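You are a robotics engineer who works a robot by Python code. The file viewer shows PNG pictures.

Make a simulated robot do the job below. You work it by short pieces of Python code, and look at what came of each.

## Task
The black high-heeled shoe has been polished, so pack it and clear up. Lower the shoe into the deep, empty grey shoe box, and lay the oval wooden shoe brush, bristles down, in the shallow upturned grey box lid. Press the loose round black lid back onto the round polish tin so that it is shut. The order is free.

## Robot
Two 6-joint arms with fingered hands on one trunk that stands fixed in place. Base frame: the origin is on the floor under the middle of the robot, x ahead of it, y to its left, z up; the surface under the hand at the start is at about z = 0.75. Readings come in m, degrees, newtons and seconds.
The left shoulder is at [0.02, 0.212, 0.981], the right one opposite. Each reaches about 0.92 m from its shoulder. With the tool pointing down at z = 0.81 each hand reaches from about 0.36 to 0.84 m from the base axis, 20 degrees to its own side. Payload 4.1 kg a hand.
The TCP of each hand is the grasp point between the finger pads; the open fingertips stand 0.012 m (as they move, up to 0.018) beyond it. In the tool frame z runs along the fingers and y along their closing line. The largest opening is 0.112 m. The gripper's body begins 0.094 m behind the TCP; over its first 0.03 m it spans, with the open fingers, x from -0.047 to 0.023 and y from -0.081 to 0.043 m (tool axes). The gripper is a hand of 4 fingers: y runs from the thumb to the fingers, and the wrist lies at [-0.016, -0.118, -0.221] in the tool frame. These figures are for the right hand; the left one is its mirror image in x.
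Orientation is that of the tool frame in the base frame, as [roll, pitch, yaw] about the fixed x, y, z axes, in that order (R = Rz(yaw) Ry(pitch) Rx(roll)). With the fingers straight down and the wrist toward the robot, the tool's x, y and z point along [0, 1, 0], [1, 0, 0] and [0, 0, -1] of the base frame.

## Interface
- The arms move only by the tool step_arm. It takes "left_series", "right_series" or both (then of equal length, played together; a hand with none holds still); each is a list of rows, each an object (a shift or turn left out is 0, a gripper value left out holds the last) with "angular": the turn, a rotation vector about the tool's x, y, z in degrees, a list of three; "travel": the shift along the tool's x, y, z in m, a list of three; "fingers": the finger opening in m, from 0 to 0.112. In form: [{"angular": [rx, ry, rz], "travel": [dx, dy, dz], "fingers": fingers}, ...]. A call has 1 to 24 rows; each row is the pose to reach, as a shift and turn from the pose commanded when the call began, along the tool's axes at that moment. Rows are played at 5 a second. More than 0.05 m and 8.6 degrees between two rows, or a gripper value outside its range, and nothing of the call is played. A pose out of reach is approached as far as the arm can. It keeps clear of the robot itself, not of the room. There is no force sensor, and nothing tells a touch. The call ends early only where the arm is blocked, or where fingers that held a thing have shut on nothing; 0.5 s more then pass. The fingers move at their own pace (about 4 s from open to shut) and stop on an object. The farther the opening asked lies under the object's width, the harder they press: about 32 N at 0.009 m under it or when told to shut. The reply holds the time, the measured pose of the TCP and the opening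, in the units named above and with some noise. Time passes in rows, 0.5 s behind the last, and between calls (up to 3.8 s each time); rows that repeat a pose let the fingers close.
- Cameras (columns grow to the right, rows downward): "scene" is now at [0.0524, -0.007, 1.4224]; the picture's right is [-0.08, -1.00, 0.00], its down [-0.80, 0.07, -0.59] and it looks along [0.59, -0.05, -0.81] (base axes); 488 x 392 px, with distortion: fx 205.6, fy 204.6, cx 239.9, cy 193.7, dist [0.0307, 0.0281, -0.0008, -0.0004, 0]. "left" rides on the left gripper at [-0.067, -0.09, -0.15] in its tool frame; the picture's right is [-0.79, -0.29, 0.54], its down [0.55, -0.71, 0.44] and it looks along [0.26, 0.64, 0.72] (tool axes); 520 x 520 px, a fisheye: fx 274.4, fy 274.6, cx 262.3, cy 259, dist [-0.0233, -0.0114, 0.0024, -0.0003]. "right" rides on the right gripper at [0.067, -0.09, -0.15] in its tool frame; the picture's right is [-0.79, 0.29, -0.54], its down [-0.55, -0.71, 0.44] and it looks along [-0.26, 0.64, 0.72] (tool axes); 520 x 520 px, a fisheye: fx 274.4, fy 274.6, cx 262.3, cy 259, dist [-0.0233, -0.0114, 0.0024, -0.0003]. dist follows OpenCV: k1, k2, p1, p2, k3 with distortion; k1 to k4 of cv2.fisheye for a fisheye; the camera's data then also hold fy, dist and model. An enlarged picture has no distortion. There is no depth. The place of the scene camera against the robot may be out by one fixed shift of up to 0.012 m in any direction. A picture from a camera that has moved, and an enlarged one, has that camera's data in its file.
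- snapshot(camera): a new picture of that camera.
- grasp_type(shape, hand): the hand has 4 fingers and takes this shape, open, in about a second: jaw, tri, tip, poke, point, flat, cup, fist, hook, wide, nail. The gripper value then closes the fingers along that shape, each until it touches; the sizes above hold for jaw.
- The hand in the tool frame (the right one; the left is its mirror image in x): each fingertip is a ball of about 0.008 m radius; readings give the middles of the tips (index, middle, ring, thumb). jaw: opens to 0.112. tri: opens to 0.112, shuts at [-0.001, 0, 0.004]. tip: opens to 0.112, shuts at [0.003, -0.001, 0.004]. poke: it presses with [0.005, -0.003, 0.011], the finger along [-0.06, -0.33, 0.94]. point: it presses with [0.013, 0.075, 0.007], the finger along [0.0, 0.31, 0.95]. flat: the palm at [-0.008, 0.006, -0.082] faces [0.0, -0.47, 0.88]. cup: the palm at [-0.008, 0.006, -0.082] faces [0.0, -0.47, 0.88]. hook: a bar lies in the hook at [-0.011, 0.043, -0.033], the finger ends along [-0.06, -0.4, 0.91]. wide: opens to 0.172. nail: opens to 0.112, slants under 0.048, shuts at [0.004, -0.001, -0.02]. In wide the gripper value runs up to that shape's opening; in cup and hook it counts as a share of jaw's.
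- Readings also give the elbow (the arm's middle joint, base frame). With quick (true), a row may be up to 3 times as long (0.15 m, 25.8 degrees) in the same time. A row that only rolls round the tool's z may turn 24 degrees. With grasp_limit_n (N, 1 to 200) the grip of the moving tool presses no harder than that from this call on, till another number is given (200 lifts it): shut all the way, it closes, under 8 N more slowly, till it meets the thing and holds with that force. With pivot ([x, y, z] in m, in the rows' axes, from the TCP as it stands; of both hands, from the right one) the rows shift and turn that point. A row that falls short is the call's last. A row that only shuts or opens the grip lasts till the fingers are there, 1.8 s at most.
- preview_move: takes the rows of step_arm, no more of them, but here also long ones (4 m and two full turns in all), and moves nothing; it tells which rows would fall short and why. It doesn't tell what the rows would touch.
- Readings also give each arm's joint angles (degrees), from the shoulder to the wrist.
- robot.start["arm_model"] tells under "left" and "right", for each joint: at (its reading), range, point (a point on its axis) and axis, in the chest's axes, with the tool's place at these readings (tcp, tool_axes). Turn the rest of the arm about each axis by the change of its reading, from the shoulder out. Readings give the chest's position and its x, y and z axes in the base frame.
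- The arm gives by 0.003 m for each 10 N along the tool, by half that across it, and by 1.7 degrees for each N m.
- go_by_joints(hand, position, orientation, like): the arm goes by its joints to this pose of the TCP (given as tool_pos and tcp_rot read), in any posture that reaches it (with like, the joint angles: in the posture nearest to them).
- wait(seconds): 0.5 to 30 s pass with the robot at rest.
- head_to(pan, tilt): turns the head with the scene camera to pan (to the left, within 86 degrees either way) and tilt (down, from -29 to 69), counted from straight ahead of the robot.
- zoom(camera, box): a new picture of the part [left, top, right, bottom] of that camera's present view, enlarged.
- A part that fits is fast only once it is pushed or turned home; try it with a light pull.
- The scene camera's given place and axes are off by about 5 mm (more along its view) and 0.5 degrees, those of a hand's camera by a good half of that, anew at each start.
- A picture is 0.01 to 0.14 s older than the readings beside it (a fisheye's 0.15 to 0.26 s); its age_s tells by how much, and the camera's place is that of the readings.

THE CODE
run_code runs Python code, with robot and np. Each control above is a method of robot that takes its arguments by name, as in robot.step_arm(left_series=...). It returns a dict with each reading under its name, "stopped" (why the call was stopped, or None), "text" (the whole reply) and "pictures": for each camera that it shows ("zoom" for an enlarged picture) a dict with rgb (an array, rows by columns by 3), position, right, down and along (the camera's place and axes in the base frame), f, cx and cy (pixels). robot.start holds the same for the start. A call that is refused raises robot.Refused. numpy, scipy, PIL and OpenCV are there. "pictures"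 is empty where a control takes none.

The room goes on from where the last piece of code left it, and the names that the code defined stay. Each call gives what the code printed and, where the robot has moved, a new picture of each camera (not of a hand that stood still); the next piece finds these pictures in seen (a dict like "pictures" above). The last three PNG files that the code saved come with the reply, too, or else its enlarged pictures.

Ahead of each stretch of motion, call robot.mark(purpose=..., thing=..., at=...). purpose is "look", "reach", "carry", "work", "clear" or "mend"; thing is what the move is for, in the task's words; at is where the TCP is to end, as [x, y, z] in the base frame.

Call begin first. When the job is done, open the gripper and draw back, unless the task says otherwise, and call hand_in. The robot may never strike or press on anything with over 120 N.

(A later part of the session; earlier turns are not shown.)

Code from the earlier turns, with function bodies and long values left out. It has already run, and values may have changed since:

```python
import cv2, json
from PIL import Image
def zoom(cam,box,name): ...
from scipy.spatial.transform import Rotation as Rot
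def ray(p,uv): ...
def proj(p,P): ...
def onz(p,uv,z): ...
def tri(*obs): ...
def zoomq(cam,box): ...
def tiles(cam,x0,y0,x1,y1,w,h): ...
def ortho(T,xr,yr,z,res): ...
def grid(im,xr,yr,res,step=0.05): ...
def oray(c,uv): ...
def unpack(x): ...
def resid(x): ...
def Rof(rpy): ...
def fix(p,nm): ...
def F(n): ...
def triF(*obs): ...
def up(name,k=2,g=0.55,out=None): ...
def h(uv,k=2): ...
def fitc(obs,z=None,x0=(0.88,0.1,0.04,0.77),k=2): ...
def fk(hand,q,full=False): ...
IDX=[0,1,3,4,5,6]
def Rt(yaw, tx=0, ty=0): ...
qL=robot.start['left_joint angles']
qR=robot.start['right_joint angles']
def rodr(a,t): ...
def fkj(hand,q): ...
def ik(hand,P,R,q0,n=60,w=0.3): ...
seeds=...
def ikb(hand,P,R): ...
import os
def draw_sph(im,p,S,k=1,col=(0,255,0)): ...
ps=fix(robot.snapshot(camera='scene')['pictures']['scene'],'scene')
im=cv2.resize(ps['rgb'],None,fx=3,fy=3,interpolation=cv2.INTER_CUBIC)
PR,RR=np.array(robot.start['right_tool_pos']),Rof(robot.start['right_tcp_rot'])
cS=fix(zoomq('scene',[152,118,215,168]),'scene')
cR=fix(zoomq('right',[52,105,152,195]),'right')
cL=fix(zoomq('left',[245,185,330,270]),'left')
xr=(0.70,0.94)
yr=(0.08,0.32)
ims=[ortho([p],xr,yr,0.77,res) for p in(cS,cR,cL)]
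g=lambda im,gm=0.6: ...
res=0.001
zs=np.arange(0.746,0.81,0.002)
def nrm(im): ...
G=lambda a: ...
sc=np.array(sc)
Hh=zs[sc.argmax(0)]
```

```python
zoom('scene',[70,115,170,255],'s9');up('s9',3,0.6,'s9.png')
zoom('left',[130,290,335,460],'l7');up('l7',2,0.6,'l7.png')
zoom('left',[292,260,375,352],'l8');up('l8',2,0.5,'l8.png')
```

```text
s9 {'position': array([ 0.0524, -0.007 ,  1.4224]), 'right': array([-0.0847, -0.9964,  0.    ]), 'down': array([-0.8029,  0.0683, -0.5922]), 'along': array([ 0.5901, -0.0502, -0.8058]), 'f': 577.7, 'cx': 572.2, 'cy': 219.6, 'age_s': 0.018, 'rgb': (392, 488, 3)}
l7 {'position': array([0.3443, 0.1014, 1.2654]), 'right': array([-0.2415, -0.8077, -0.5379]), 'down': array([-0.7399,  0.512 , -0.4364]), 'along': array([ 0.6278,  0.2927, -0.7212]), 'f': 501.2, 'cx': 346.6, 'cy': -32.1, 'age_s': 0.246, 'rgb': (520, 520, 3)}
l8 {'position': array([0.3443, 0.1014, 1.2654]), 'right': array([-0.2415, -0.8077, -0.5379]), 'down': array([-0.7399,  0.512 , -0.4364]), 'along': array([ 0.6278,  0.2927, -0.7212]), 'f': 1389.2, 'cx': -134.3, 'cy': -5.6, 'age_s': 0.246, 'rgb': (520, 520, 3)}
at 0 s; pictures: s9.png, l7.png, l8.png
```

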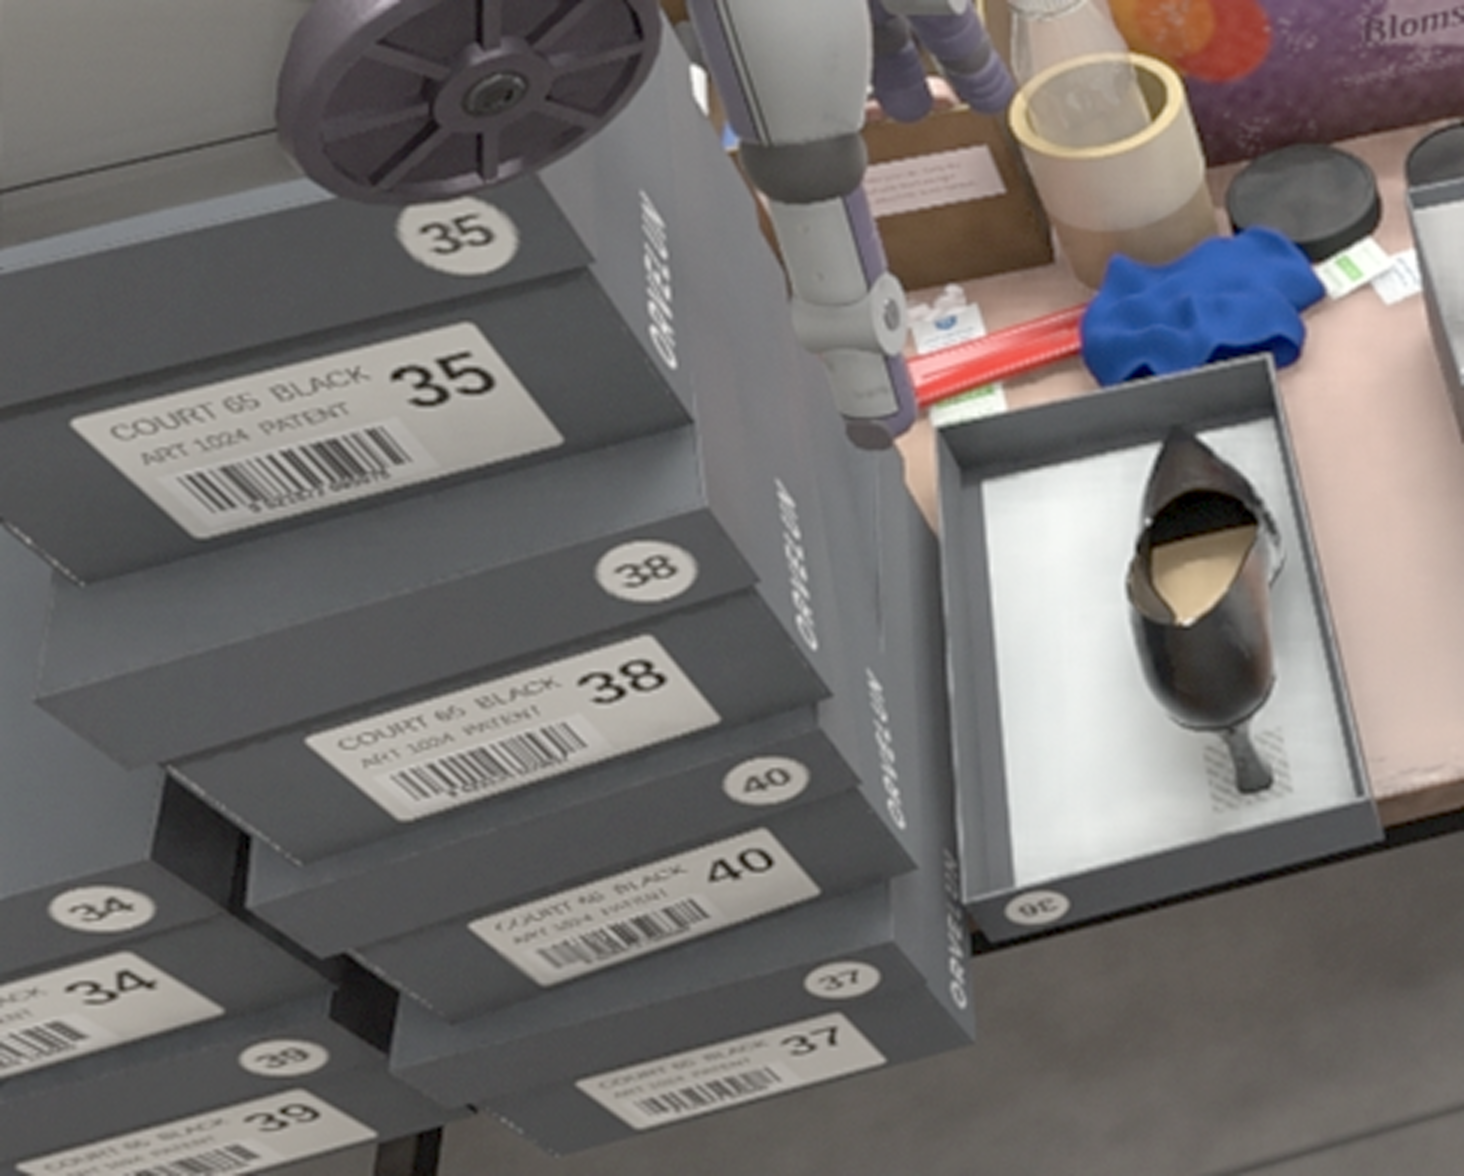

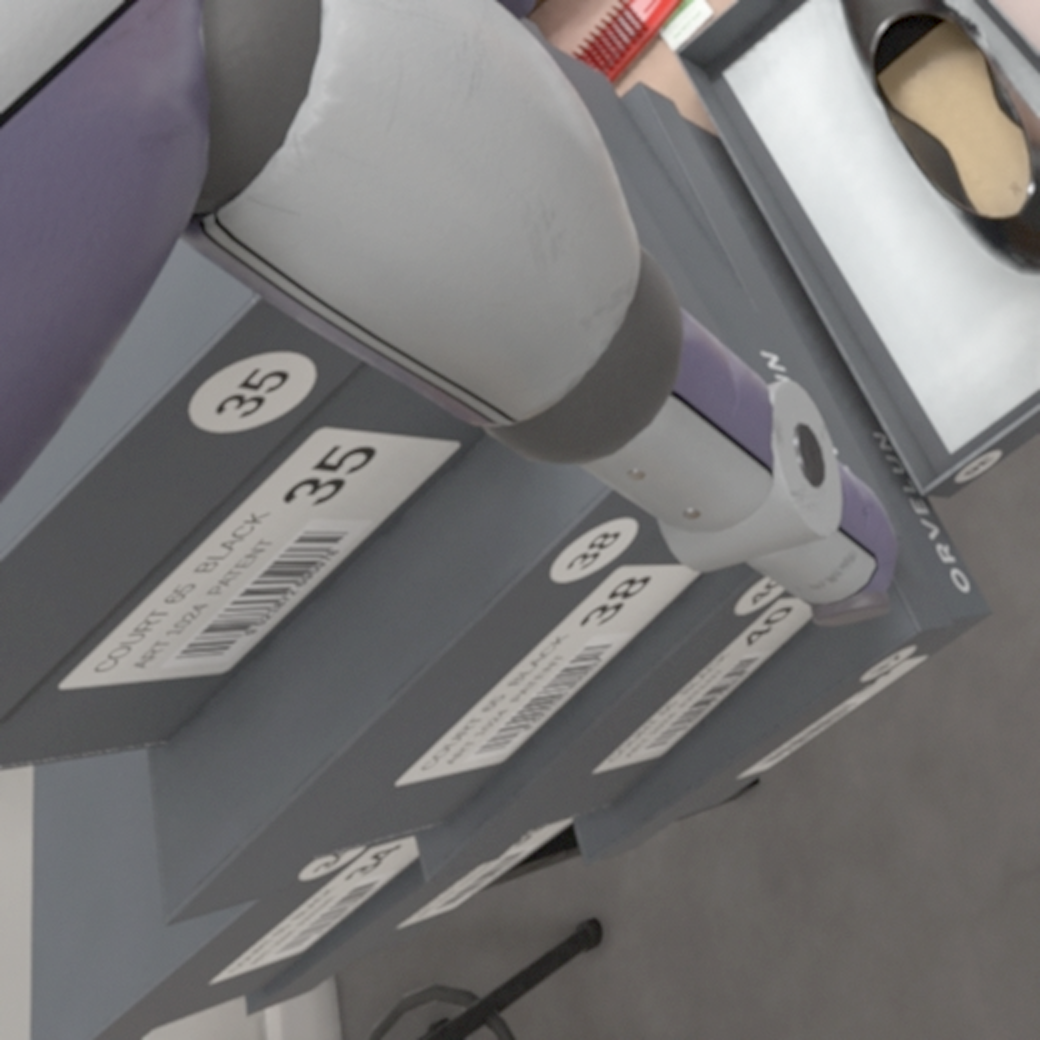

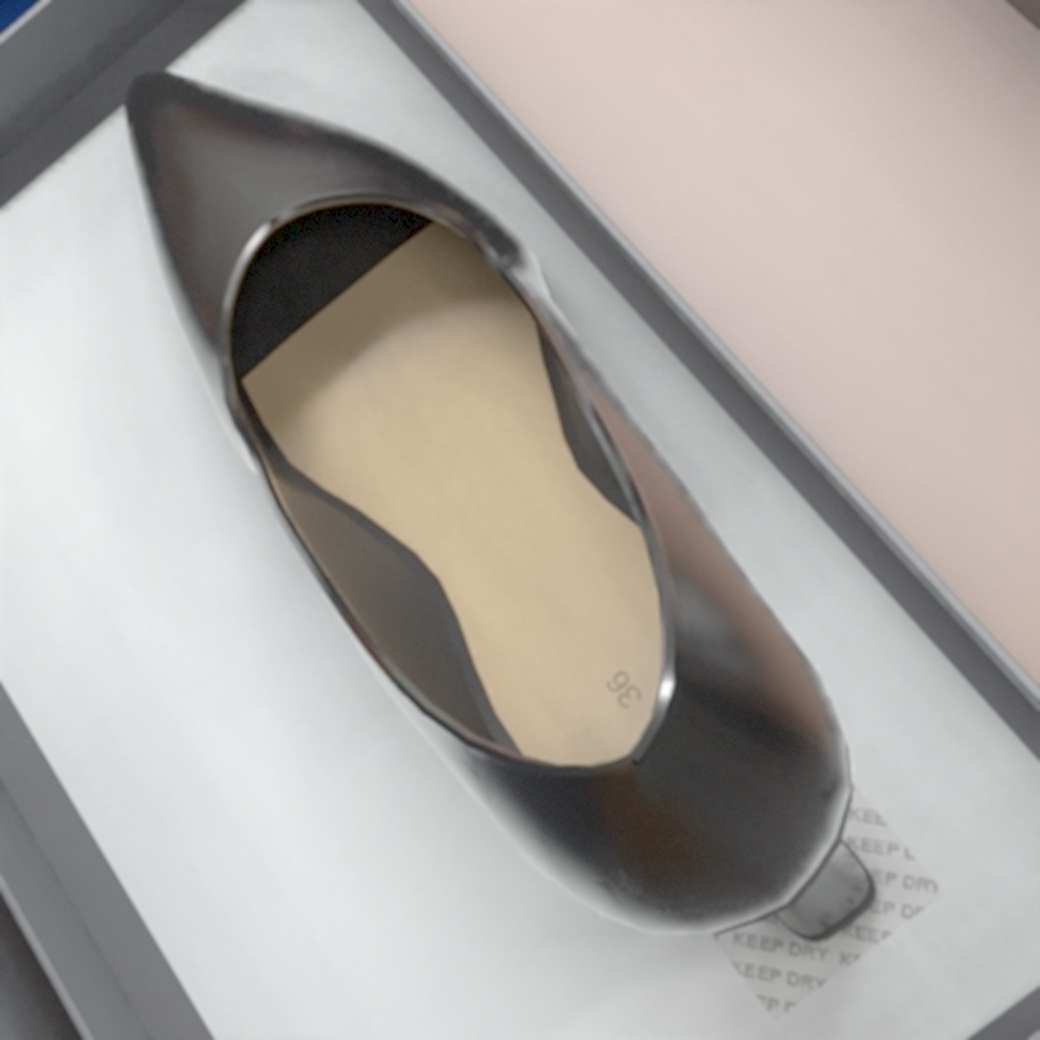

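```python
zoom('scene',[160,163,200,213],'s10');up('s10',3,0.5,'s10.png')
zoom('right',[0,168,66,262],'r5');up('r5',2,0.5,'r5.png')
zoom('scene',[282,137,320,170],'s11');up('s11',2,0.7,'s11.png')
```

```text
s10 {'position': array([ 0.0524, -0.007 ,  1.4224]), 'right': array([-0.0847, -0.9964,  0.    ]), 'down': array([-0.8029,  0.0683, -0.5922]), 'along': array([ 0.5901, -0.0502, -0.8058]), 'f': 1606.9, 'cx': 709.8, 'cy': 240.0, 'age_s': 0.018, 'rgb': (392, 488, 3)}
r5 {'position': array([ 0.4617, -0.0986,  1.1968]), 'right': array([ 0.3314, -0.7748,  0.5383]), 'down': array([-0.6775, -0.5925, -0.4358]), 'along': array([ 0.6566, -0.2203, -0.7214]), 'f': 683.9, 'cx': 1127.5, 'cy': 449.3, 'age_s': 0.195, 'rgb': (520, 520, 3)}
s11 {'position': array([ 0.0524, -0.007 ,  1.4224]), 'right': array([-0.0847, -0.9964,  0.    ]), 'down': array([-0.8029,  0.0683, -0.5922]), 'along': array([ 0.5901, -0.0502, -0.8058]), 'f': 2433.3, 'cx': -475.6, 'cy': 671.4, 'age_s': 0.018, 'rgb': (392, 488, 3)}
at 0 s; pictures: s10.png, r5.png, s11.png
```

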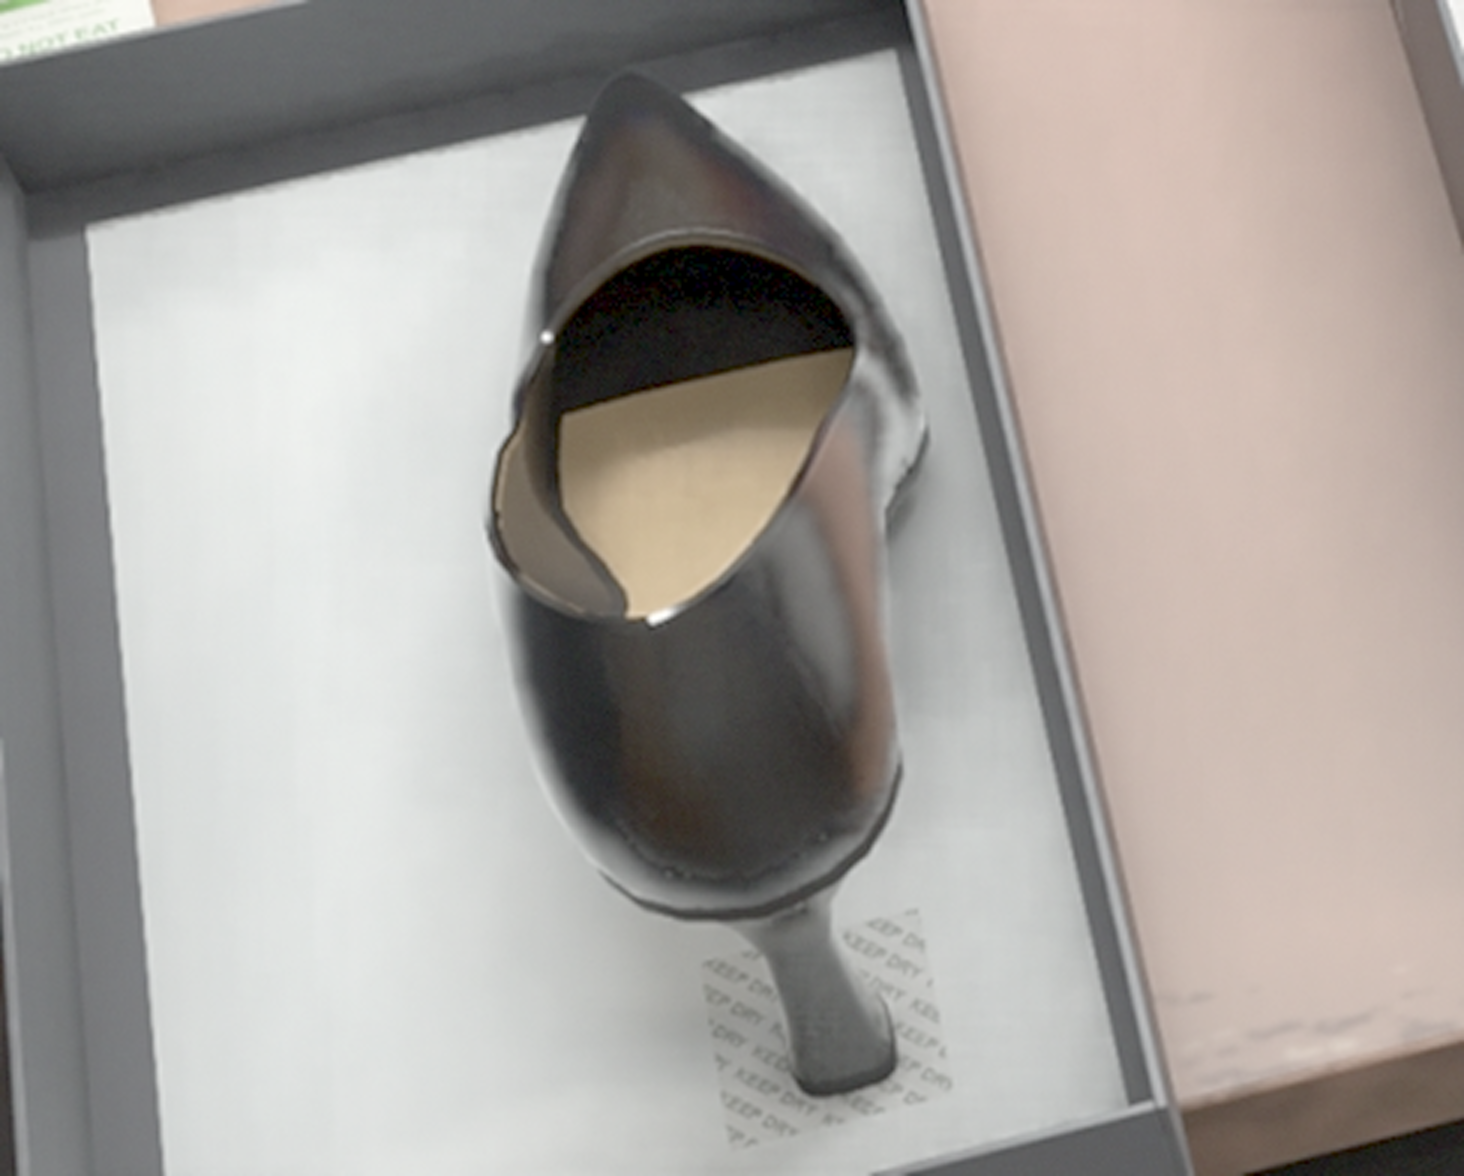

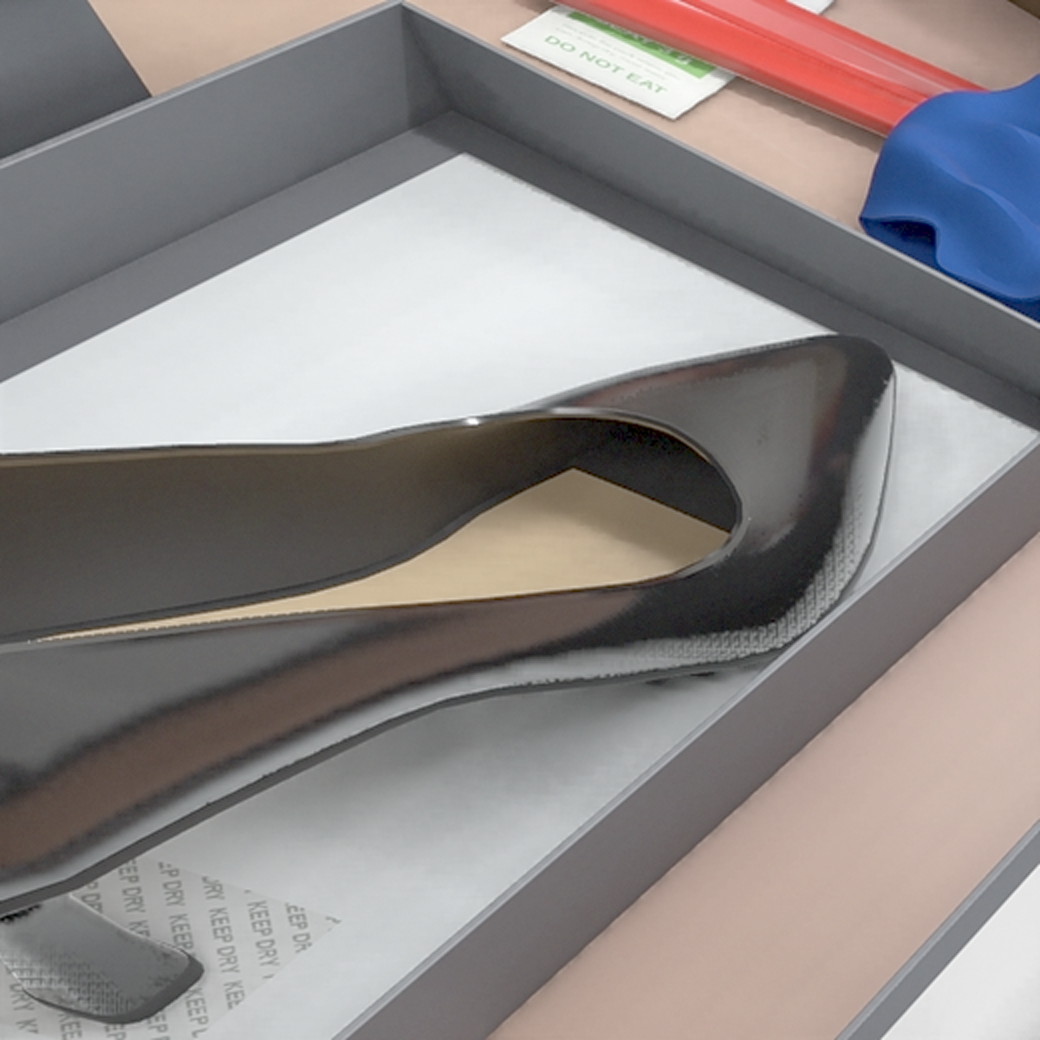

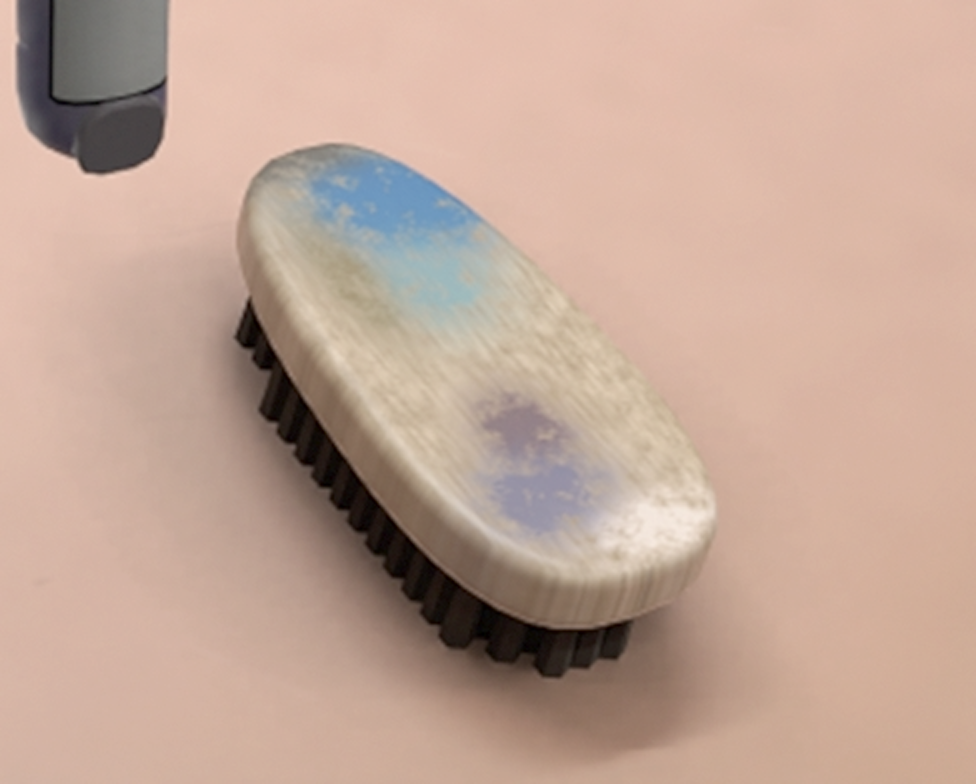

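```python
print('38 left corner',triF(('s9',h((37,702),3)),('l7',h((168,922)))))
for nm,uv,z in(('35',(540,175),1.1405),('35 lidbot',(594,262),1.1055),('35 left',(0,412),1.1055),('38',(707,507),1.043),('38L',(37,702),1.043),('40',(823,730),0.946),('40L',(247,903),0.946),('37',(893,940),0.848),('37L',(390,1075),0.848)):
    print(nm,onz(F('s9'),h(uv,3),z))
# topline of the shoe from l8 and r5
def interp(l,n=30):
    l=np.array(l,float);return np.vstack([np.linspace(l[i],l[i+1],n,endpoint=False) for i in range(len(l)-1)])
O=np.array([0.487,0.1695]);u=np.array([0.6983,0.219])-O;u/=np.linalg.norm(u);v=np.array([-u[1],u[0]]);print('axis',np.degrees(np.arctan2(u[1],u[0])))
def loc(X): return np.array([(X[:2]-O)@u,(X[:2]-O)@v,X[2]])
for nm,lc,rc in(('left top',[(225,330),(238,410),(280,505),(340,610),(420,710),(480,750)],[(0,455),(120,450),(240,447),(350,442),(470,420)]),
 ('right top',[(440,215),(500,265),(545,320),(600,410),(645,510),(668,620),(665,700)],[(0,648),(150,630),(300,612),(450,600),(600,588),(690,572)]),
 ('right sole',[(500,230),(545,290),(620,400),(700,510),(790,640),(840,730),(850,790)],[(30,900),(150,835),(300,765),(450,705),(600,680)])):
    L=interp(lc)
    for r in rc:
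        b=min((triF(('l8',h(l)),('r5',h(r))) for l in L),key=lambda t:t[1].sum());print(nm,loc(b[0]),b[1])
print('heel back top',loc(triF(('l8',h((632,762))),('s10',h((640,620),3)))[0]))
print('heel foot',loc(onz(F('s10'),h((850,1090),3),0.754)),loc(onz(F('l8'),h((845,920)),0.754)))
print('heel seat',loc(triF(('l8',h((805,895))),('s10',h((780,910),3)))[0]))
bL=fix(zoomq('left',[450,122,505,170]),'left')
xr=(0.62,0.80);yr=(-0.39,-0.26);res=0.0003
Image.fromarray(np.hstack([grid(g(ortho([p],xr,yr,z,res),0.8),xr,yr,res,0.02) for z in(0.78,0.79) for p in(F('s11'),bL)])).save('a.png')
```

```text
38 left corner (array([0.3506, 0.4131, 1.0432]), array([0.0005, 0.0005]))
35 [0.4267 0.2555 1.1405]
35 lidbot [0.4359 0.2631 1.1055]
35 left [0.3927 0.3937 1.1055]
38 [0.4034 0.2547 1.043 ]
38L [0.3503 0.4126 1.043 ]
40 [0.3925 0.2601 0.946 ]
40L [0.3439 0.4215 0.946 ]
37 [0.3674 0.2703 0.848 ]
37L [0.3306 0.4337 0.848 ]
axis 13.184586215059639
left top [0.0611 0.0247 0.8377] [0.0001 0.0001]
left top [0.0755 0.0252 0.8261] [0.0001 0.0001]
left top [0.0915 0.0257 0.8123] [0.0001 0.0001]
left top [0.1079 0.0255 0.799 ] [0.0001 0.0001]
left top [0.1272 0.0206 0.7934] [0.0001 0.0001]
right top [ 0.0187 -0.0233  0.87  ] [0.0001 0.0001]
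right top [ 0.0324 -0.0259  0.8606] [0.0001 0.0001]
right top [ 0.0486 -0.0285  0.8494] [0.0001 0.0001]
right top [ 0.0681 -0.0303  0.833 ] [0.0001 0.0001]
right top [ 0.0925 -0.0312  0.8104] [0. 0.]
right top [ 0.1119 -0.0306  0.7946] [0.0001 0.0001]
right sole [-0.0047 -0.0229  0.8218] [0.0001 0.0001]
right sole [ 0.011  -0.0262  0.8227] [0.0001 0.0001]
right sole [ 0.0327 -0.0286  0.8182] [0.0001 0.0001]
right sole [ 0.0568 -0.0305  0.809 ] [0. 0.]
right sole [ 0.082  -0.0321  0.7875] [0. 0.]
heel back top [-0.0137  0.      0.886 ]
heel foot [-0.0082 -0.0007  0.754 ] [-0.0077 -0.0005  0.754 ]
heel seat [-0.0215 -0.003   0.8234]
at 0 s; pictures: a.png
```

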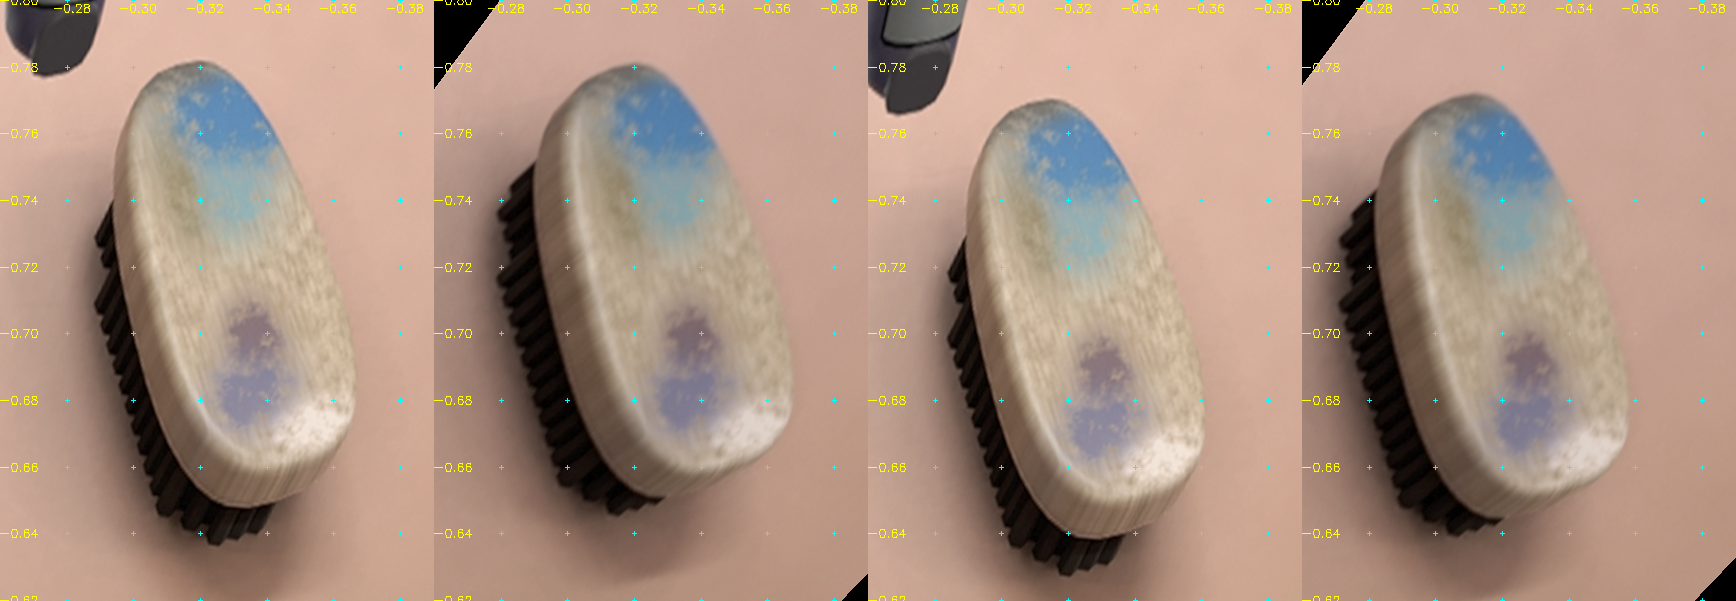

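```python
def sbox(c,yaw,hs):
    c=np.array(c);R=rodr(np.array([0,0,1.]),np.radians(yaw));hs=np.array(hs)
    def f(P):
        d=np.abs((P-c)@R)-hs;return np.linalg.norm(np.maximum(d,0),axis=1)+np.minimum(d.max(1),0)
    return f
def stray(c,yaw,L,Wd,z1):
    c=np.array(c);R=rodr(np.array([0,0,1.]),np.radians(yaw))[:2,:2]
    def f(P):
        d=np.abs((P[:,:2]-c)@R)-[L/2,Wd/2];d2=np.abs(np.linalg.norm(np.maximum(d,0),axis=1)+np.minimum(d.max(1),0))
        return np.hypot(d2,np.maximum(P[:,2]-z1,0))-0.001
    return f
def scyl(c,r,z1):
    def f(P):
        a=np.linalg.norm(P[:,:2]-c,axis=1)-r;b=P[:,2]-z1
        return np.hypot(np.maximum(a,0),np.maximum(b,0))+np.minimum(np.maximum(a,b),0)
    return f
def stackbox(c,yaw,z1):
    a=np.radians(yaw);uu=np.array([np.cos(a),np.sin(a)]);vv=np.array([-uu[1],uu[0]]);cc=np.array(c)+0.14*uu+0.084*vv
    return sbox([*cc,z1-0.049],yaw,[0.14,0.084,0.049])
_st=[stackbox((0.430,0.258),18,1.141),stackbox((0.403,0.2547),18.5,1.043),stackbox((0.3925,0.26),16.8,0.946),stackbox((0.367,0.27),12.7,0.848)]
OBS0=dict(stack=lambda P:np.min([f(P) for f in _st],0),
 box=stray((0.657,-0.014),11.7,0.274,0.160,0.845),boxlid=stray((0.571,0.222),12,0.28,0.167,0.786),
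 cloth=sbox((0.783,0.21,0.766),15,(0.05,0.058,0.018)),tape=scyl((0.859,0.256),0.0445,0.846),bottle=scyl((0.853,0.257),0.028,0.94),
 crate=sbox((0.9627+0.1*0.972,0.068+0.1*0.235,0.817),13.6,(0.1,0.187,0.067)),case=sbox((0.945,-0.08,0.77),-15,(0.03,0.065,0.025)))
def chain(a,b,ra,rb,n): return [(np.array(a)+(np.array(b)-a)*t,ra+(rb-ra)*t) for t in np.linspace(0,1,n)]
def handS(shape,op):
    # right hand, tool frame
    y=op/2+0.008;S=[]
    def add(nm,l): S.extend((nm,c,r) for c,r in l)
    add('thumb',chain((0,-y,0.003),(0,-0.4*0.058-0.6*y+0.003,-0.023),0.008,0.012,4)+chain((0,-0.4*0.058-0.6*y+0.003,-0.023),(0,-0.048,-0.056),0.011,0.014,4)+chain((0,-0.044,-0.072),(0,-0.04,-0.1),0.02,0.018,3))
    for i,x in enumerate((0.0115,-0.011,-0.033)):
        if i<{'tip':1,'tri':2,'jaw':3}[shape]:
            pip=(x,0.047+0.008*(i>0),-0.041)
            add('f%d'%i,chain((x,y,0.004),pip,0.008,0.011,6)+chain(pip,(x,0.028,-0.084),0.011,0.013,4))
        else: add('f%d'%i,chain((x,0.028,-0.084),(x,0.01,-0.04),0.013,0.012,4))
        add('palm',chain((x,0.025,-0.085),(x*0.8-0.003,-0.055,-0.13),0.014,0.016,8))
    add('wrist',chain((-0.016,-0.06,-0.145),(-0.016,-0.118,-0.221),0.033,0.04,5))
    add('cam',chain((0.07,-0.098,-0.159),(0.01,-0.08,-0.16),0.021,0.012,5))
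    return S
def spheres(hand,P,R,q,shape='tip',op=0.1):
    S=handS(shape,op);m=np.array([-1 if hand=='left' else 1,1,1])
    N=[s[0] for s in S];C=[P+R@(s[1]*m) for s in S];r=[s[2] for s in S]
    if q is not None:
        _,_,J,pts=fkj(hand,q);a6=J[3:,4]*(-1 if hand=='left' else 1);hub=pts[4]+0.0626*a6
        for nm,l in(('upper',chain(pts[1],pts[2],0.055,0.055,10)),('fore',chain(pts[3],hub,0.043,0.035,8)),('hub',chain(hub+0.015*a6,pts[4]-0.02*a6,0.035,0.038,5))):
            for c,rr in l: N.append(nm);C.append(c);r.append(rr)
    return N,np.array(C),np.array(r)
def clear(hand,P,R,q,shape='tip',op=0.1,obs=None,lim=0.03):
    N,C,r=spheres(hand,np.array(P),R,q,shape,op);out={}
    for k,f in (obs or OBS0).items():
        d=f(C)-r;i=d.argmin()
        if d[i]<lim: out[k]=(N[i],int(round(d[i]*1000)))
    return out
def pinch(c,zth,yaw,slope,lean,op=0.087):
    # left hand 'tip' pinch: thumb-to-index line has this heading and slope; lean about that line
    y=op/2+0.008;th=np.array([0,-y,0.003]);ix=np.array([-0.011,y,0.004]);d=(ix-th)/np.linalg.norm(ix-th)
    zz=np.array([0,0,1.]);zz=zz-d*(d@zz);zz/=np.linalg.norm(zz);B=np.stack([np.cross(d,zz),d,zz],1)
    R=Rt(yaw,-slope,lean)@B.T;mid=np.array([c[0],c[1],zth+np.linalg.norm(ix-th)/2*np.sin(np.radians(slope))])
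    return mid-R@(th+ix)/2,R
def ikL(P,R):
    best=None
    for s in([-10,70,0,70,-80,25,80],[-10,70,0,70,-100,25,130],[-10,70,0,70,-90,25,40]):
        q,e=ik('left',P,R,s,n=80)
        if e<2e-4 and (best is None or q[3]>best[3]+0.5): best=q
    return best
for nm,c,z in(('tin',(0.881,0.063),0.768),('tin-4 to shoulder',(0.84,0.072),0.768),('tin left',(0.85,0.093),0.768),('tin right',(0.843,0.04),0.768),('lid out',(0.845,0.135),0.76)):
    print(nm)
    for slope in(0,4,7):
        for sg in(-1,1):
            done=False
            for lean in range(0,60,5):
                ok=[]
                for yaw in range(-10,80,10):
                    P,R=pinch(c,z,-sg*yaw,slope,sg*lean);q=ikL(P,R)
                    if q is not None and q[3]>36: cl=clear('left',P,R,q,lim=0.012);ok.append((min([v[1] for v in cl.values()]+[12]),-sg*yaw,q,cl))
                if ok:
                    b=max(ok,key=lambda t:(t[0],t[2][3]));print('  slope',slope,'lean',sg*lean,'yaws',[o[1] for o in ok],'best',b[1],b[2].round(0),b[3]);break
```

```text
tin
  slope 0 lean -50 yaws [40, 50] best 40 [  -4.   86.    0.   41. -108.   12.  158.] {'box': ('wrist', -5), 'cloth': ('f2', 4)}
  slope 4 lean -45 yaws [40, 50] best 40 [  -6.   86.    0.   40. -101.   17.  147.] {'box': ('wrist', -10)}
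  slope 7 lean -45 yaws [30, 40, 50] best 30 [  -2.   86.    0.   39. -110.    7.  148.] {'stack': ('upper', 6), 'box': ('wrist', 5)}
tin-4 to shoulder
  slope 0 lean -30 yaws [30, 40] best 30 [-10.  81.   0.  41. -59.  26.  96.] {'box': ('thumb', -16)}
  slope 0 lean 35 yaws [-40, -50] best -40 [-13.  85.   0.  38. -76.  23.  21.] {'box': ('thumb', -19)}
  slope 4 lean -25 yaws [20, 30, 40] best 20 [-10.  82.   0.  37. -52.  25.  77.] {'box': ('thumb', -15)}
  slope 4 lean 30 yaws [-40] best -40 [-11.  82.   0.  43. -78.  18.  27.] {'box': ('thumb', -21)}
  slope 7 lean -20 yaws [20, 30] best 20 [-11.  81.   0.  42. -68.  26.  89.] {'box': ('thumb', -18)}
  slope 7 lean 25 yaws [-30, -40] best -40 [-11.  81.   0.  42. -62.  15.  16.] {'box': ('thumb', -19)}
tin left
  slope 0 lean -35 yaws [30, 40, 50] best 30 [ -7.  80.   0.  43. -60.  19.  97.] {'box': ('thumb', 1), 'cloth': ('f2', -2)}
  slope 0 lean 40 yaws [-40, -50, -60] best -60 [ -5.  79.   0.  50. -98.   2.  24.] {'stack': ('upper', 7), 'box': ('thumb', -14), 'cloth': ('thumb', 8)}
  slope 4 lean -30 yaws [30, 40, 50] best 30 [ -7.  79.   0.  47. -76.  21. 110.] {'box': ('thumb', -5), 'cloth': ('f2', 6)}
  slope 4 lean 35 yaws [-40, -50] best -50 [ -6.  79.   0.  48. -97.   7.  35.] {'box': ('cam', -12), 'cloth': ('thumb', 12)}
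  slope 7 lean -25 yaws [20, 30, 40] best 20 [ -8.  81.   0.  41. -62.  20.  85.] {'box': ('thumb', -2), 'cloth': ('f2', 11)}
  slope 7 lean 30 yaws [-30, -40] best -40 [ -8.  80.   0.  46. -91.  13.  40.] {'box': ('thumb', -13)}
tin right
  slope 0 lean -35 yaws [30, 40, 50] best 50 [-15.  86.   0.  40. -77.  37. 133.] {'box': ('thumb', -15)}
  slope 0 lean 40 yaws [-50, -60] best -50 [-12.  83.   0.  45. -98.  15.  34.] {'box': ('thumb', -15)}
  slope 4 lean -30 yaws [30, 40] best 40 [-14.  84.   0.  42. -78.  34. 122.] {'box': ('thumb', -15)}
  slope 4 lean 35 yaws [-40, -50] best -40 [-14.  86.   0.  39. -88.  21.  36.] {'box': ('thumb', -13)}
  slope 7 lean -25 yaws [20, 30] best 30 [-13.  83.   0.  42. -77.  30. 110.] {'box': ('thumb', -17)}
  slope 7 lean 30 yaws [-40, -50] best -40 [-13.  83.   0.  42. -87.  17.  38.] {'box': ('thumb', -16)}
lid out
  slope 0 lean -30 yaws [30, 40, 50] best 40 [ -6.  79.   0.  47. -73.  27. 115.] {'cloth': ('f2', -18), 'tape': ('f2', 8)}
  slope 0 lean 35 yaws [-40, -50] best -40 [ -7.  80.   0.  46. -87.  17.  29.] {'box': ('cam', -15), 'cloth': ('thumb', -23)}
  slope 4 lean -25 yaws [30, 40] best 30 [ -5.  78.   0.  47. -72.  24. 101.] {'stack': ('upper', 9), 'cloth': ('f2', -9), 'tape': ('f2', 1)}
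  slope 4 lean 30 yaws [-30, -40] best -30 [ -8.  81.   0.  43. -85.  22.  38.] {'box': ('cam', -1), 'cloth': ('thumb', -18)}
  slope 7 lean -20 yaws [20, 30, 40] best 30 [ -7.  79.   0.  46. -78.  29. 103.] {'cloth': ('f2', -2), 'tape': ('f2', 8)}
  slope 7 lean 25 yaws [-20, -30, -40] best -20 [ -9.  83.   0.  39. -81.  27.  45.] {'box': ('thumb', 5), 'cloth': ('thumb', -10)}
at 0 s; pictures: none, as the robot has not moved
```

```python
from scipy.spatial.transform import Slerp
ST=dict(robot.start)
CMD={h_:(np.array(ST[h_+'_tool_pos'],float),Rof(ST[h_+'_tcp_rot'])) for h_ in('left','right')}
def meas(hd): return np.array(ST[hd+'_tool_pos']),Rof(ST[hd+'_tcp_rot'])
def dense(start,wps,blend=0.04):
    Ps=np.array([start[0]]+[w[0] for w in wps],float);Rs=Rot.from_matrix([start[1]]+[w[1] for w in wps])
    Q=Rs.as_quat()
    for i in range(1,len(Q)):
        if Q[i]@Q[i-1]<0: Q[i]*=-1
    X=np.hstack([Ps,Q]);out=[X[0]];prev=X[0]
    for i in range(1,len(X)-1):
        b=wps[i-1][2] if len(wps[i-1])>2 else blend
        la=np.linalg.norm(Ps[i]-Ps[i-1])+1e-9;lb=np.linalg.norm(Ps[i+1]-Ps[i])+1e-9
        A=X[i]+(X[i-1]-X[i])*min(0.5,b/la);B=X[i]+(X[i+1]-X[i])*min(0.5,b/lb)
        out+=list(np.linspace(prev,A,30)[1:])
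        out+=[(1-t)**2*A+2*t*(1-t)*X[i]+t*t*B for t in np.linspace(0,1,20)[1:]];prev=B
    out+=list(np.linspace(prev,X[-1],30)[1:]);return np.array(out)
def path(start,wps,v=0.035,w=6.5,n=None,blend=0.04,ramp=2.5):
    if isinstance(start,str): start=CMD[start]
    X=dense(start,wps,blend);Rs=Rot.from_quat(X[:,3:])
    ds=np.maximum(np.linalg.norm(np.diff(X[:,:3],axis=0),axis=1)/v,np.degrees((Rs[1:]*Rs[:-1].inv()).magnitude())/w)+1e-9
    s=np.r_[0,np.cumsum(ds)]
    if n is None: n=max(2,int(np.ceil(s[-1]+min(ramp,s[-1]))))
    tt=np.arange(n)+0.5;vel=np.minimum(1,np.minimum(tt,n-tt)/ramp);si=np.cumsum(vel)/vel.sum()*s[-1]
    Y=np.stack([np.interp(si,s,X[:,k]) for k in range(7)],1)
    return [(y[:3],Rot.from_quat(y[3:]).as_matrix()) for y in Y]
def rows(hd,poses,f=None,start=None):
    P0,R0=start or CMD[hd];out=[]
    for i,(P,R) in enumerate(poses):
        r={'travel':[round(float(a),5) for a in R0.T@(P-P0)],'angular':[round(float(a),3) for a in Rot.from_matrix(R0.T@R).as_rotvec(degrees=True)]}
        fi=f[i] if isinstance(f,(list,np.ndarray)) else f
        if fi is not None: r['fingers']=float(fi)
        out.append(r)
    return out
def upd(r):
    ST.update({k:v for k,v in r.items() if k!='pictures'});return r
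def report(hd):
    P,R=meas(hd);print(hd,'pos',P,'err mm',((P-CMD[hd][0])*1000).round(1),'deg',Rot.from_matrix(R@CMD[hd][1].T).as_rotvec(degrees=True).round(1),'w',ST[hd+'_gripper_width'],'q',ST[hd+'_joint angles'])
def go(left=None,right=None,lf=None,rf=None,**kw):
    n=max(len(left or []),len(right or []));job={}
    for hd,p,f in(('left',left,lf),('right',right,rf)):
        if p:
            fl=list(f) if isinstance(f,(list,np.ndarray)) else [f]*len(p)
            job[hd]=(list(p)+[p[-1]]*(n-len(p)),fl+[fl[-1]]*(n-len(fl)))
    assert n<=24,n
    r=upd(robot.step_arm(**{hd+'_series':rows(hd,p,f) for hd,(p,f) in job.items()},**kw))
    for hd,(p,f) in job.items(): CMD[hd]=p[-1];report(hd)
    print('t',r['time_s'],'stopped',r['stopped'])
    if r['stopped']: print(r['text'][:600])
    return r
def check(hd,poses,shape='jaw',op=0.1,obs=None,q0=None,lim=0.03,every=1):
    q=np.array(q0 if q0 is not None else ST[hd+'_joint angles'],float);qs=[]
    for i,(P,R) in enumerate(poses):
        q,e=ik(hd,P,R,q,n=100);qs.append(q)
        if i%every==0 or i==len(poses)-1: print(i,P.round(3),q[IDX].round(0),'' if e<3e-4 else 'ERR %.1f'%(e*1000),clear(hd,P,R,q,shape,op,obs,lim))
    return qs
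def armgap(pl,ql,pr,qr):
    N1,C1,r1=spheres('left',*pl,ql,'jaw');N2,C2,r2=spheres('right',*pr,qr,'jaw')
    D=np.linalg.norm(C1[:,None]-C2[None],axis=2)-r1[:,None]-r2[None];i,j=np.unravel_index(D.argmin(),D.shape);return N1[i],N2[j],round(D[i,j],3)
OBS0['shoe']=lambda P:np.minimum(sbox((0.497,0.171,0.82),13,(0.035,0.03,0.066))(P),sbox((0.56,0.184,0.80),13,(0.035,0.033,0.05))(P))
ub=np.array([np.cos(np.radians(11.7)),np.sin(np.radians(11.7)),0]);vb=np.array([-ub[1],ub[0],0])
Gb=np.array([0.5234,-0.0416,0.825])+0.001*ub;Rb=Rt(11.7)
pR1=path('right',[(Gb+[0,0,0.075],Rb),(Gb,Rb)],v=0.03,n=13)
pR2=path(pR1[-1],[(Gb-0.105*ub-0.015*vb,Rb)],v=0.018)
qsR=check('right',pR1+pR2,op=0.05,every=3)
TIP=np.array([-0.005,-0.0004,0.0035])
def pk(c,R): return (np.array(c)-R@TIP,R)
OBS1=dict(OBS0);OBS1['box']=stray(np.array((0.657,-0.014))-0.105*ub[:2]-0.015*vb[:2],11.7,0.274,0.16,0.845)
pL1=path('left',[(np.array([0.70,0.085,0.95]),Rt(-5,-10))],n=13)
qsL=check('left',pL1,'tip',0.0,every=2)
pL2=path(pL1[-1],[pk((0.847,0.05,0.83),Rt(-8,-21)),pk((0.847,0.05,0.782),Rt(-8,-21))])
pL3=path(pL2[-1],[pk((0.75,-0.005,0.782),Rt(-8,-5))])
pL4=path(pL3[-1],[pk((0.77,0.02,0.82),Rt(-5,-8)),pk((0.858,0.145,0.81),Rt(5,-21)),pk((0.858,0.145,0.778),Rt(5,-21))])
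qs2=check('left',pL2+pL3+pL4,'tip',0.0,OBS1,qsL[-1])
print([armgap(a,b,pR2[-1],qsR[-1]) for a,b in zip(pL2+pL3+pL4,qs2)][::3])
print([armgap(*a) for a in zip(pL1,qsL,pR1,qsR)][::2])
print(robot.preview_move(left_series=rows('left',[pL1[-1],pL2[-1],pL3[-1],pL4[-1]]),right_series=rows('right',[pR1[-1],pR2[-1],pR2[-1],pR2[-1]]))['text'])
```

```text
0 [ 0.554 -0.157  1.044] [-22.  19. 105. -50.  36.  48.]  {}
3 [ 0.543 -0.117  0.994] [-23.  21. 114. -64.  28.  64.]  {}
6 [ 0.532 -0.071  0.936] [-22.  26. 122. -90.  23.  89.]  {}
9 [ 0.524 -0.042  0.87 ] [ -18.   34.  125. -120.   23.  116.]  {'box': ('thumb', 29)}
12 [ 0.524 -0.041  0.825] [ -14.   39.  125. -135.   25.  128.]  {'box': ('thumb', 22)}
15 [ 0.497 -0.051  0.825] [ -13.   36.  131. -140.   27.  133.]  {'box': ('f0', -3)}
18 [ 0.452 -0.068  0.825] [ -12.   32.  140. -147.   31.  140.]  {'box': ('f2', 16)}
21 [ 0.425 -0.077  0.825] [ -11.   30.  145. -151.   33.  143.]  {}
0 [0.435 0.173 1.113] [-34.   0. 116. -49.  51.  58.]  {}
2 [0.476 0.159 1.088] [-30.   6. 116. -54.  44.  61.]  {}
4 [0.527 0.142 1.056] [-26.  14. 114. -62.  36.  66.]  {}
6 [0.578 0.125 1.025] [-22.  22. 110. -71.  30.  72.]  {}
8 [0.629 0.109 0.994] [-19.  30. 104. -80.  26.  77.]  {}
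10 [0.68  0.092 0.963] [-17.  39.  96. -86.  23.  81.]  {}
12 [0.7   0.085 0.95 ] [-16.  42.  92. -88.  22.  81.]  {}
0 [0.705 0.084 0.946] [-16.  43.  91. -89.  21.  82.]  {}
1 [0.719 0.081 0.935] [-14.  46.  89. -94.  20.  86.]  {}
2 [0.743 0.076 0.916] [ -13.   50.   85. -101.   18.   91.]  {}
3 [0.767 0.071 0.897] [ -11.   55.   80. -107.   17.   95.]  {'stack': ('fore', 28)}
4 [0.79  0.067 0.878] [ -10.   60.   73. -111.   15.   98.]  {}
5 [0.814 0.062 0.859] [  -9.   65.   66. -113.   14.   98.]  {'stack': ('upper', 27)}
6 [0.836 0.057 0.838] [  -8.   71.   58. -112.   12.   96.]  {'stack': ('upper', 20)}
7 [0.847 0.055 0.81 ] [  -7.   76.   52. -115.   11.   98.]  {'stack': ('upper', 13)}
8 [0.847 0.055 0.792] [  -6.   78.   50. -121.   11.  103.]  {'stack': ('upper', 11), 'shoe': ('hub', 26)}
9 [0.847 0.055 0.785] [  -6.   79.   50. -122.   10.  104.]  {'stack': ('upper', 11), 'shoe': ('hub', 22)}
10 [0.841 0.052 0.785] [  -6.   78.   52. -121.   11.  104.]  {'stack': ('upper', 12), 'shoe': ('hub', 25)}
11 [0.825 0.043 0.785] [  -8.   75.   57. -115.   13.  100.]  {'stack': ('upper', 18)}
12 [0.799 0.028 0.785] [ -11.   72.   63. -105.   16.   92.]  {}
13 [0.772 0.012 0.785] [-14.  70.  67. -92.  18.  83.]  {'box': ('thumb', 14)}
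14 [0.756 0.003 0.786] [-16.  69.  69. -85.  20.  77.]  {'box': ('thumb', 1)}
15 [ 0.751 -0.     0.786] [-17.  69.  69. -82.  21.  76.]  {'box': ('thumb', -3)}
16 [0.753 0.003 0.791] [-17.  69.  69. -82.  21.  76.]  {'box': ('thumb', 1)}
17 [0.761 0.014 0.806] [-16.  68.  69. -82.  21.  76.]  {'box': ('thumb', 12)}
18 [0.779 0.038 0.82 ] [-14.  67.  68. -87.  21.  79.]  {}
19 [0.798 0.065 0.82 ] [-11.  68.  66. -95.  21.  87.]  {}
20 [0.817 0.092 0.818] [  -8.   69.   63. -103.   20.   93.]  {'stack': ('upper', 25)}
21 [0.836 0.12  0.816] [  -6.   71.   59. -109.   19.   98.]  {'stack': ('upper', 5)}
22 [0.854 0.146 0.807] [  -3.   74.   54. -114.   19.  102.]  {'stack': ('upper', -14), 'cloth': ('thumb', 19), 'tape': ('f2', 22), 'shoe': ('hub', 27)}
23 [0.857 0.15  0.788] [  -2.   76.   52. -118.   18.  105.]  {'stack': ('upper', -18), 'cloth': ('thumb', 8), 'tape': ('f2', 17), 'shoe': ('hub', 11)}
24 [0.857 0.15  0.781] [  -1.   77.   52. -119.   18.  107.]  {'stack': ('upper', -19), 'cloth': ('thumb', 5), 'tape': ('f2', 17), 'shoe': ('hub', 6)}
[('hub', 'cam', np.float64(0.195)), ('hub', 'f0', np.float64(0.186)), ('upper', 'cam', np.float64(0.162)), ('upper', 'cam', np.float64(0.15)), ('hub', 'f0', np.float64(0.14)), ('hub', 'f0', np.float64(0.095)), ('hub', 'f0', np.float64(0.13)), ('upper', 'cam', np.float64(0.173)), ('upper', 'cam', np.float64(0.174))]
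[('cam', 'hub', np.float64(0.181)), ('cam', 'cam', np.float64(0.144)), ('cam', 'cam', np.float64(0.098)), ('cam', 'cam', np.float64(0.075)), ('cam', 'hub', np.float64(0.088)), ('hub', 'cam', np.float64(0.103)), ('hub', 'cam', np.float64(0.111))]
every row is in reach
left fingertips at the last pose, as now bent (base frame): [[0.917, 0.144, 0.8], [0.916, 0.167, 0.801], [0.912, 0.19, 0.804], [0.797, 0.145, 0.757]]
right fingertips at the last pose, as now bent (base frame): [[0.485, -0.052, 0.821], [0.491, -0.074, 0.821], [0.495, -0.097, 0.825], [0.363, -0.09, 0.823]]
at 0 s; pictures: scene
```

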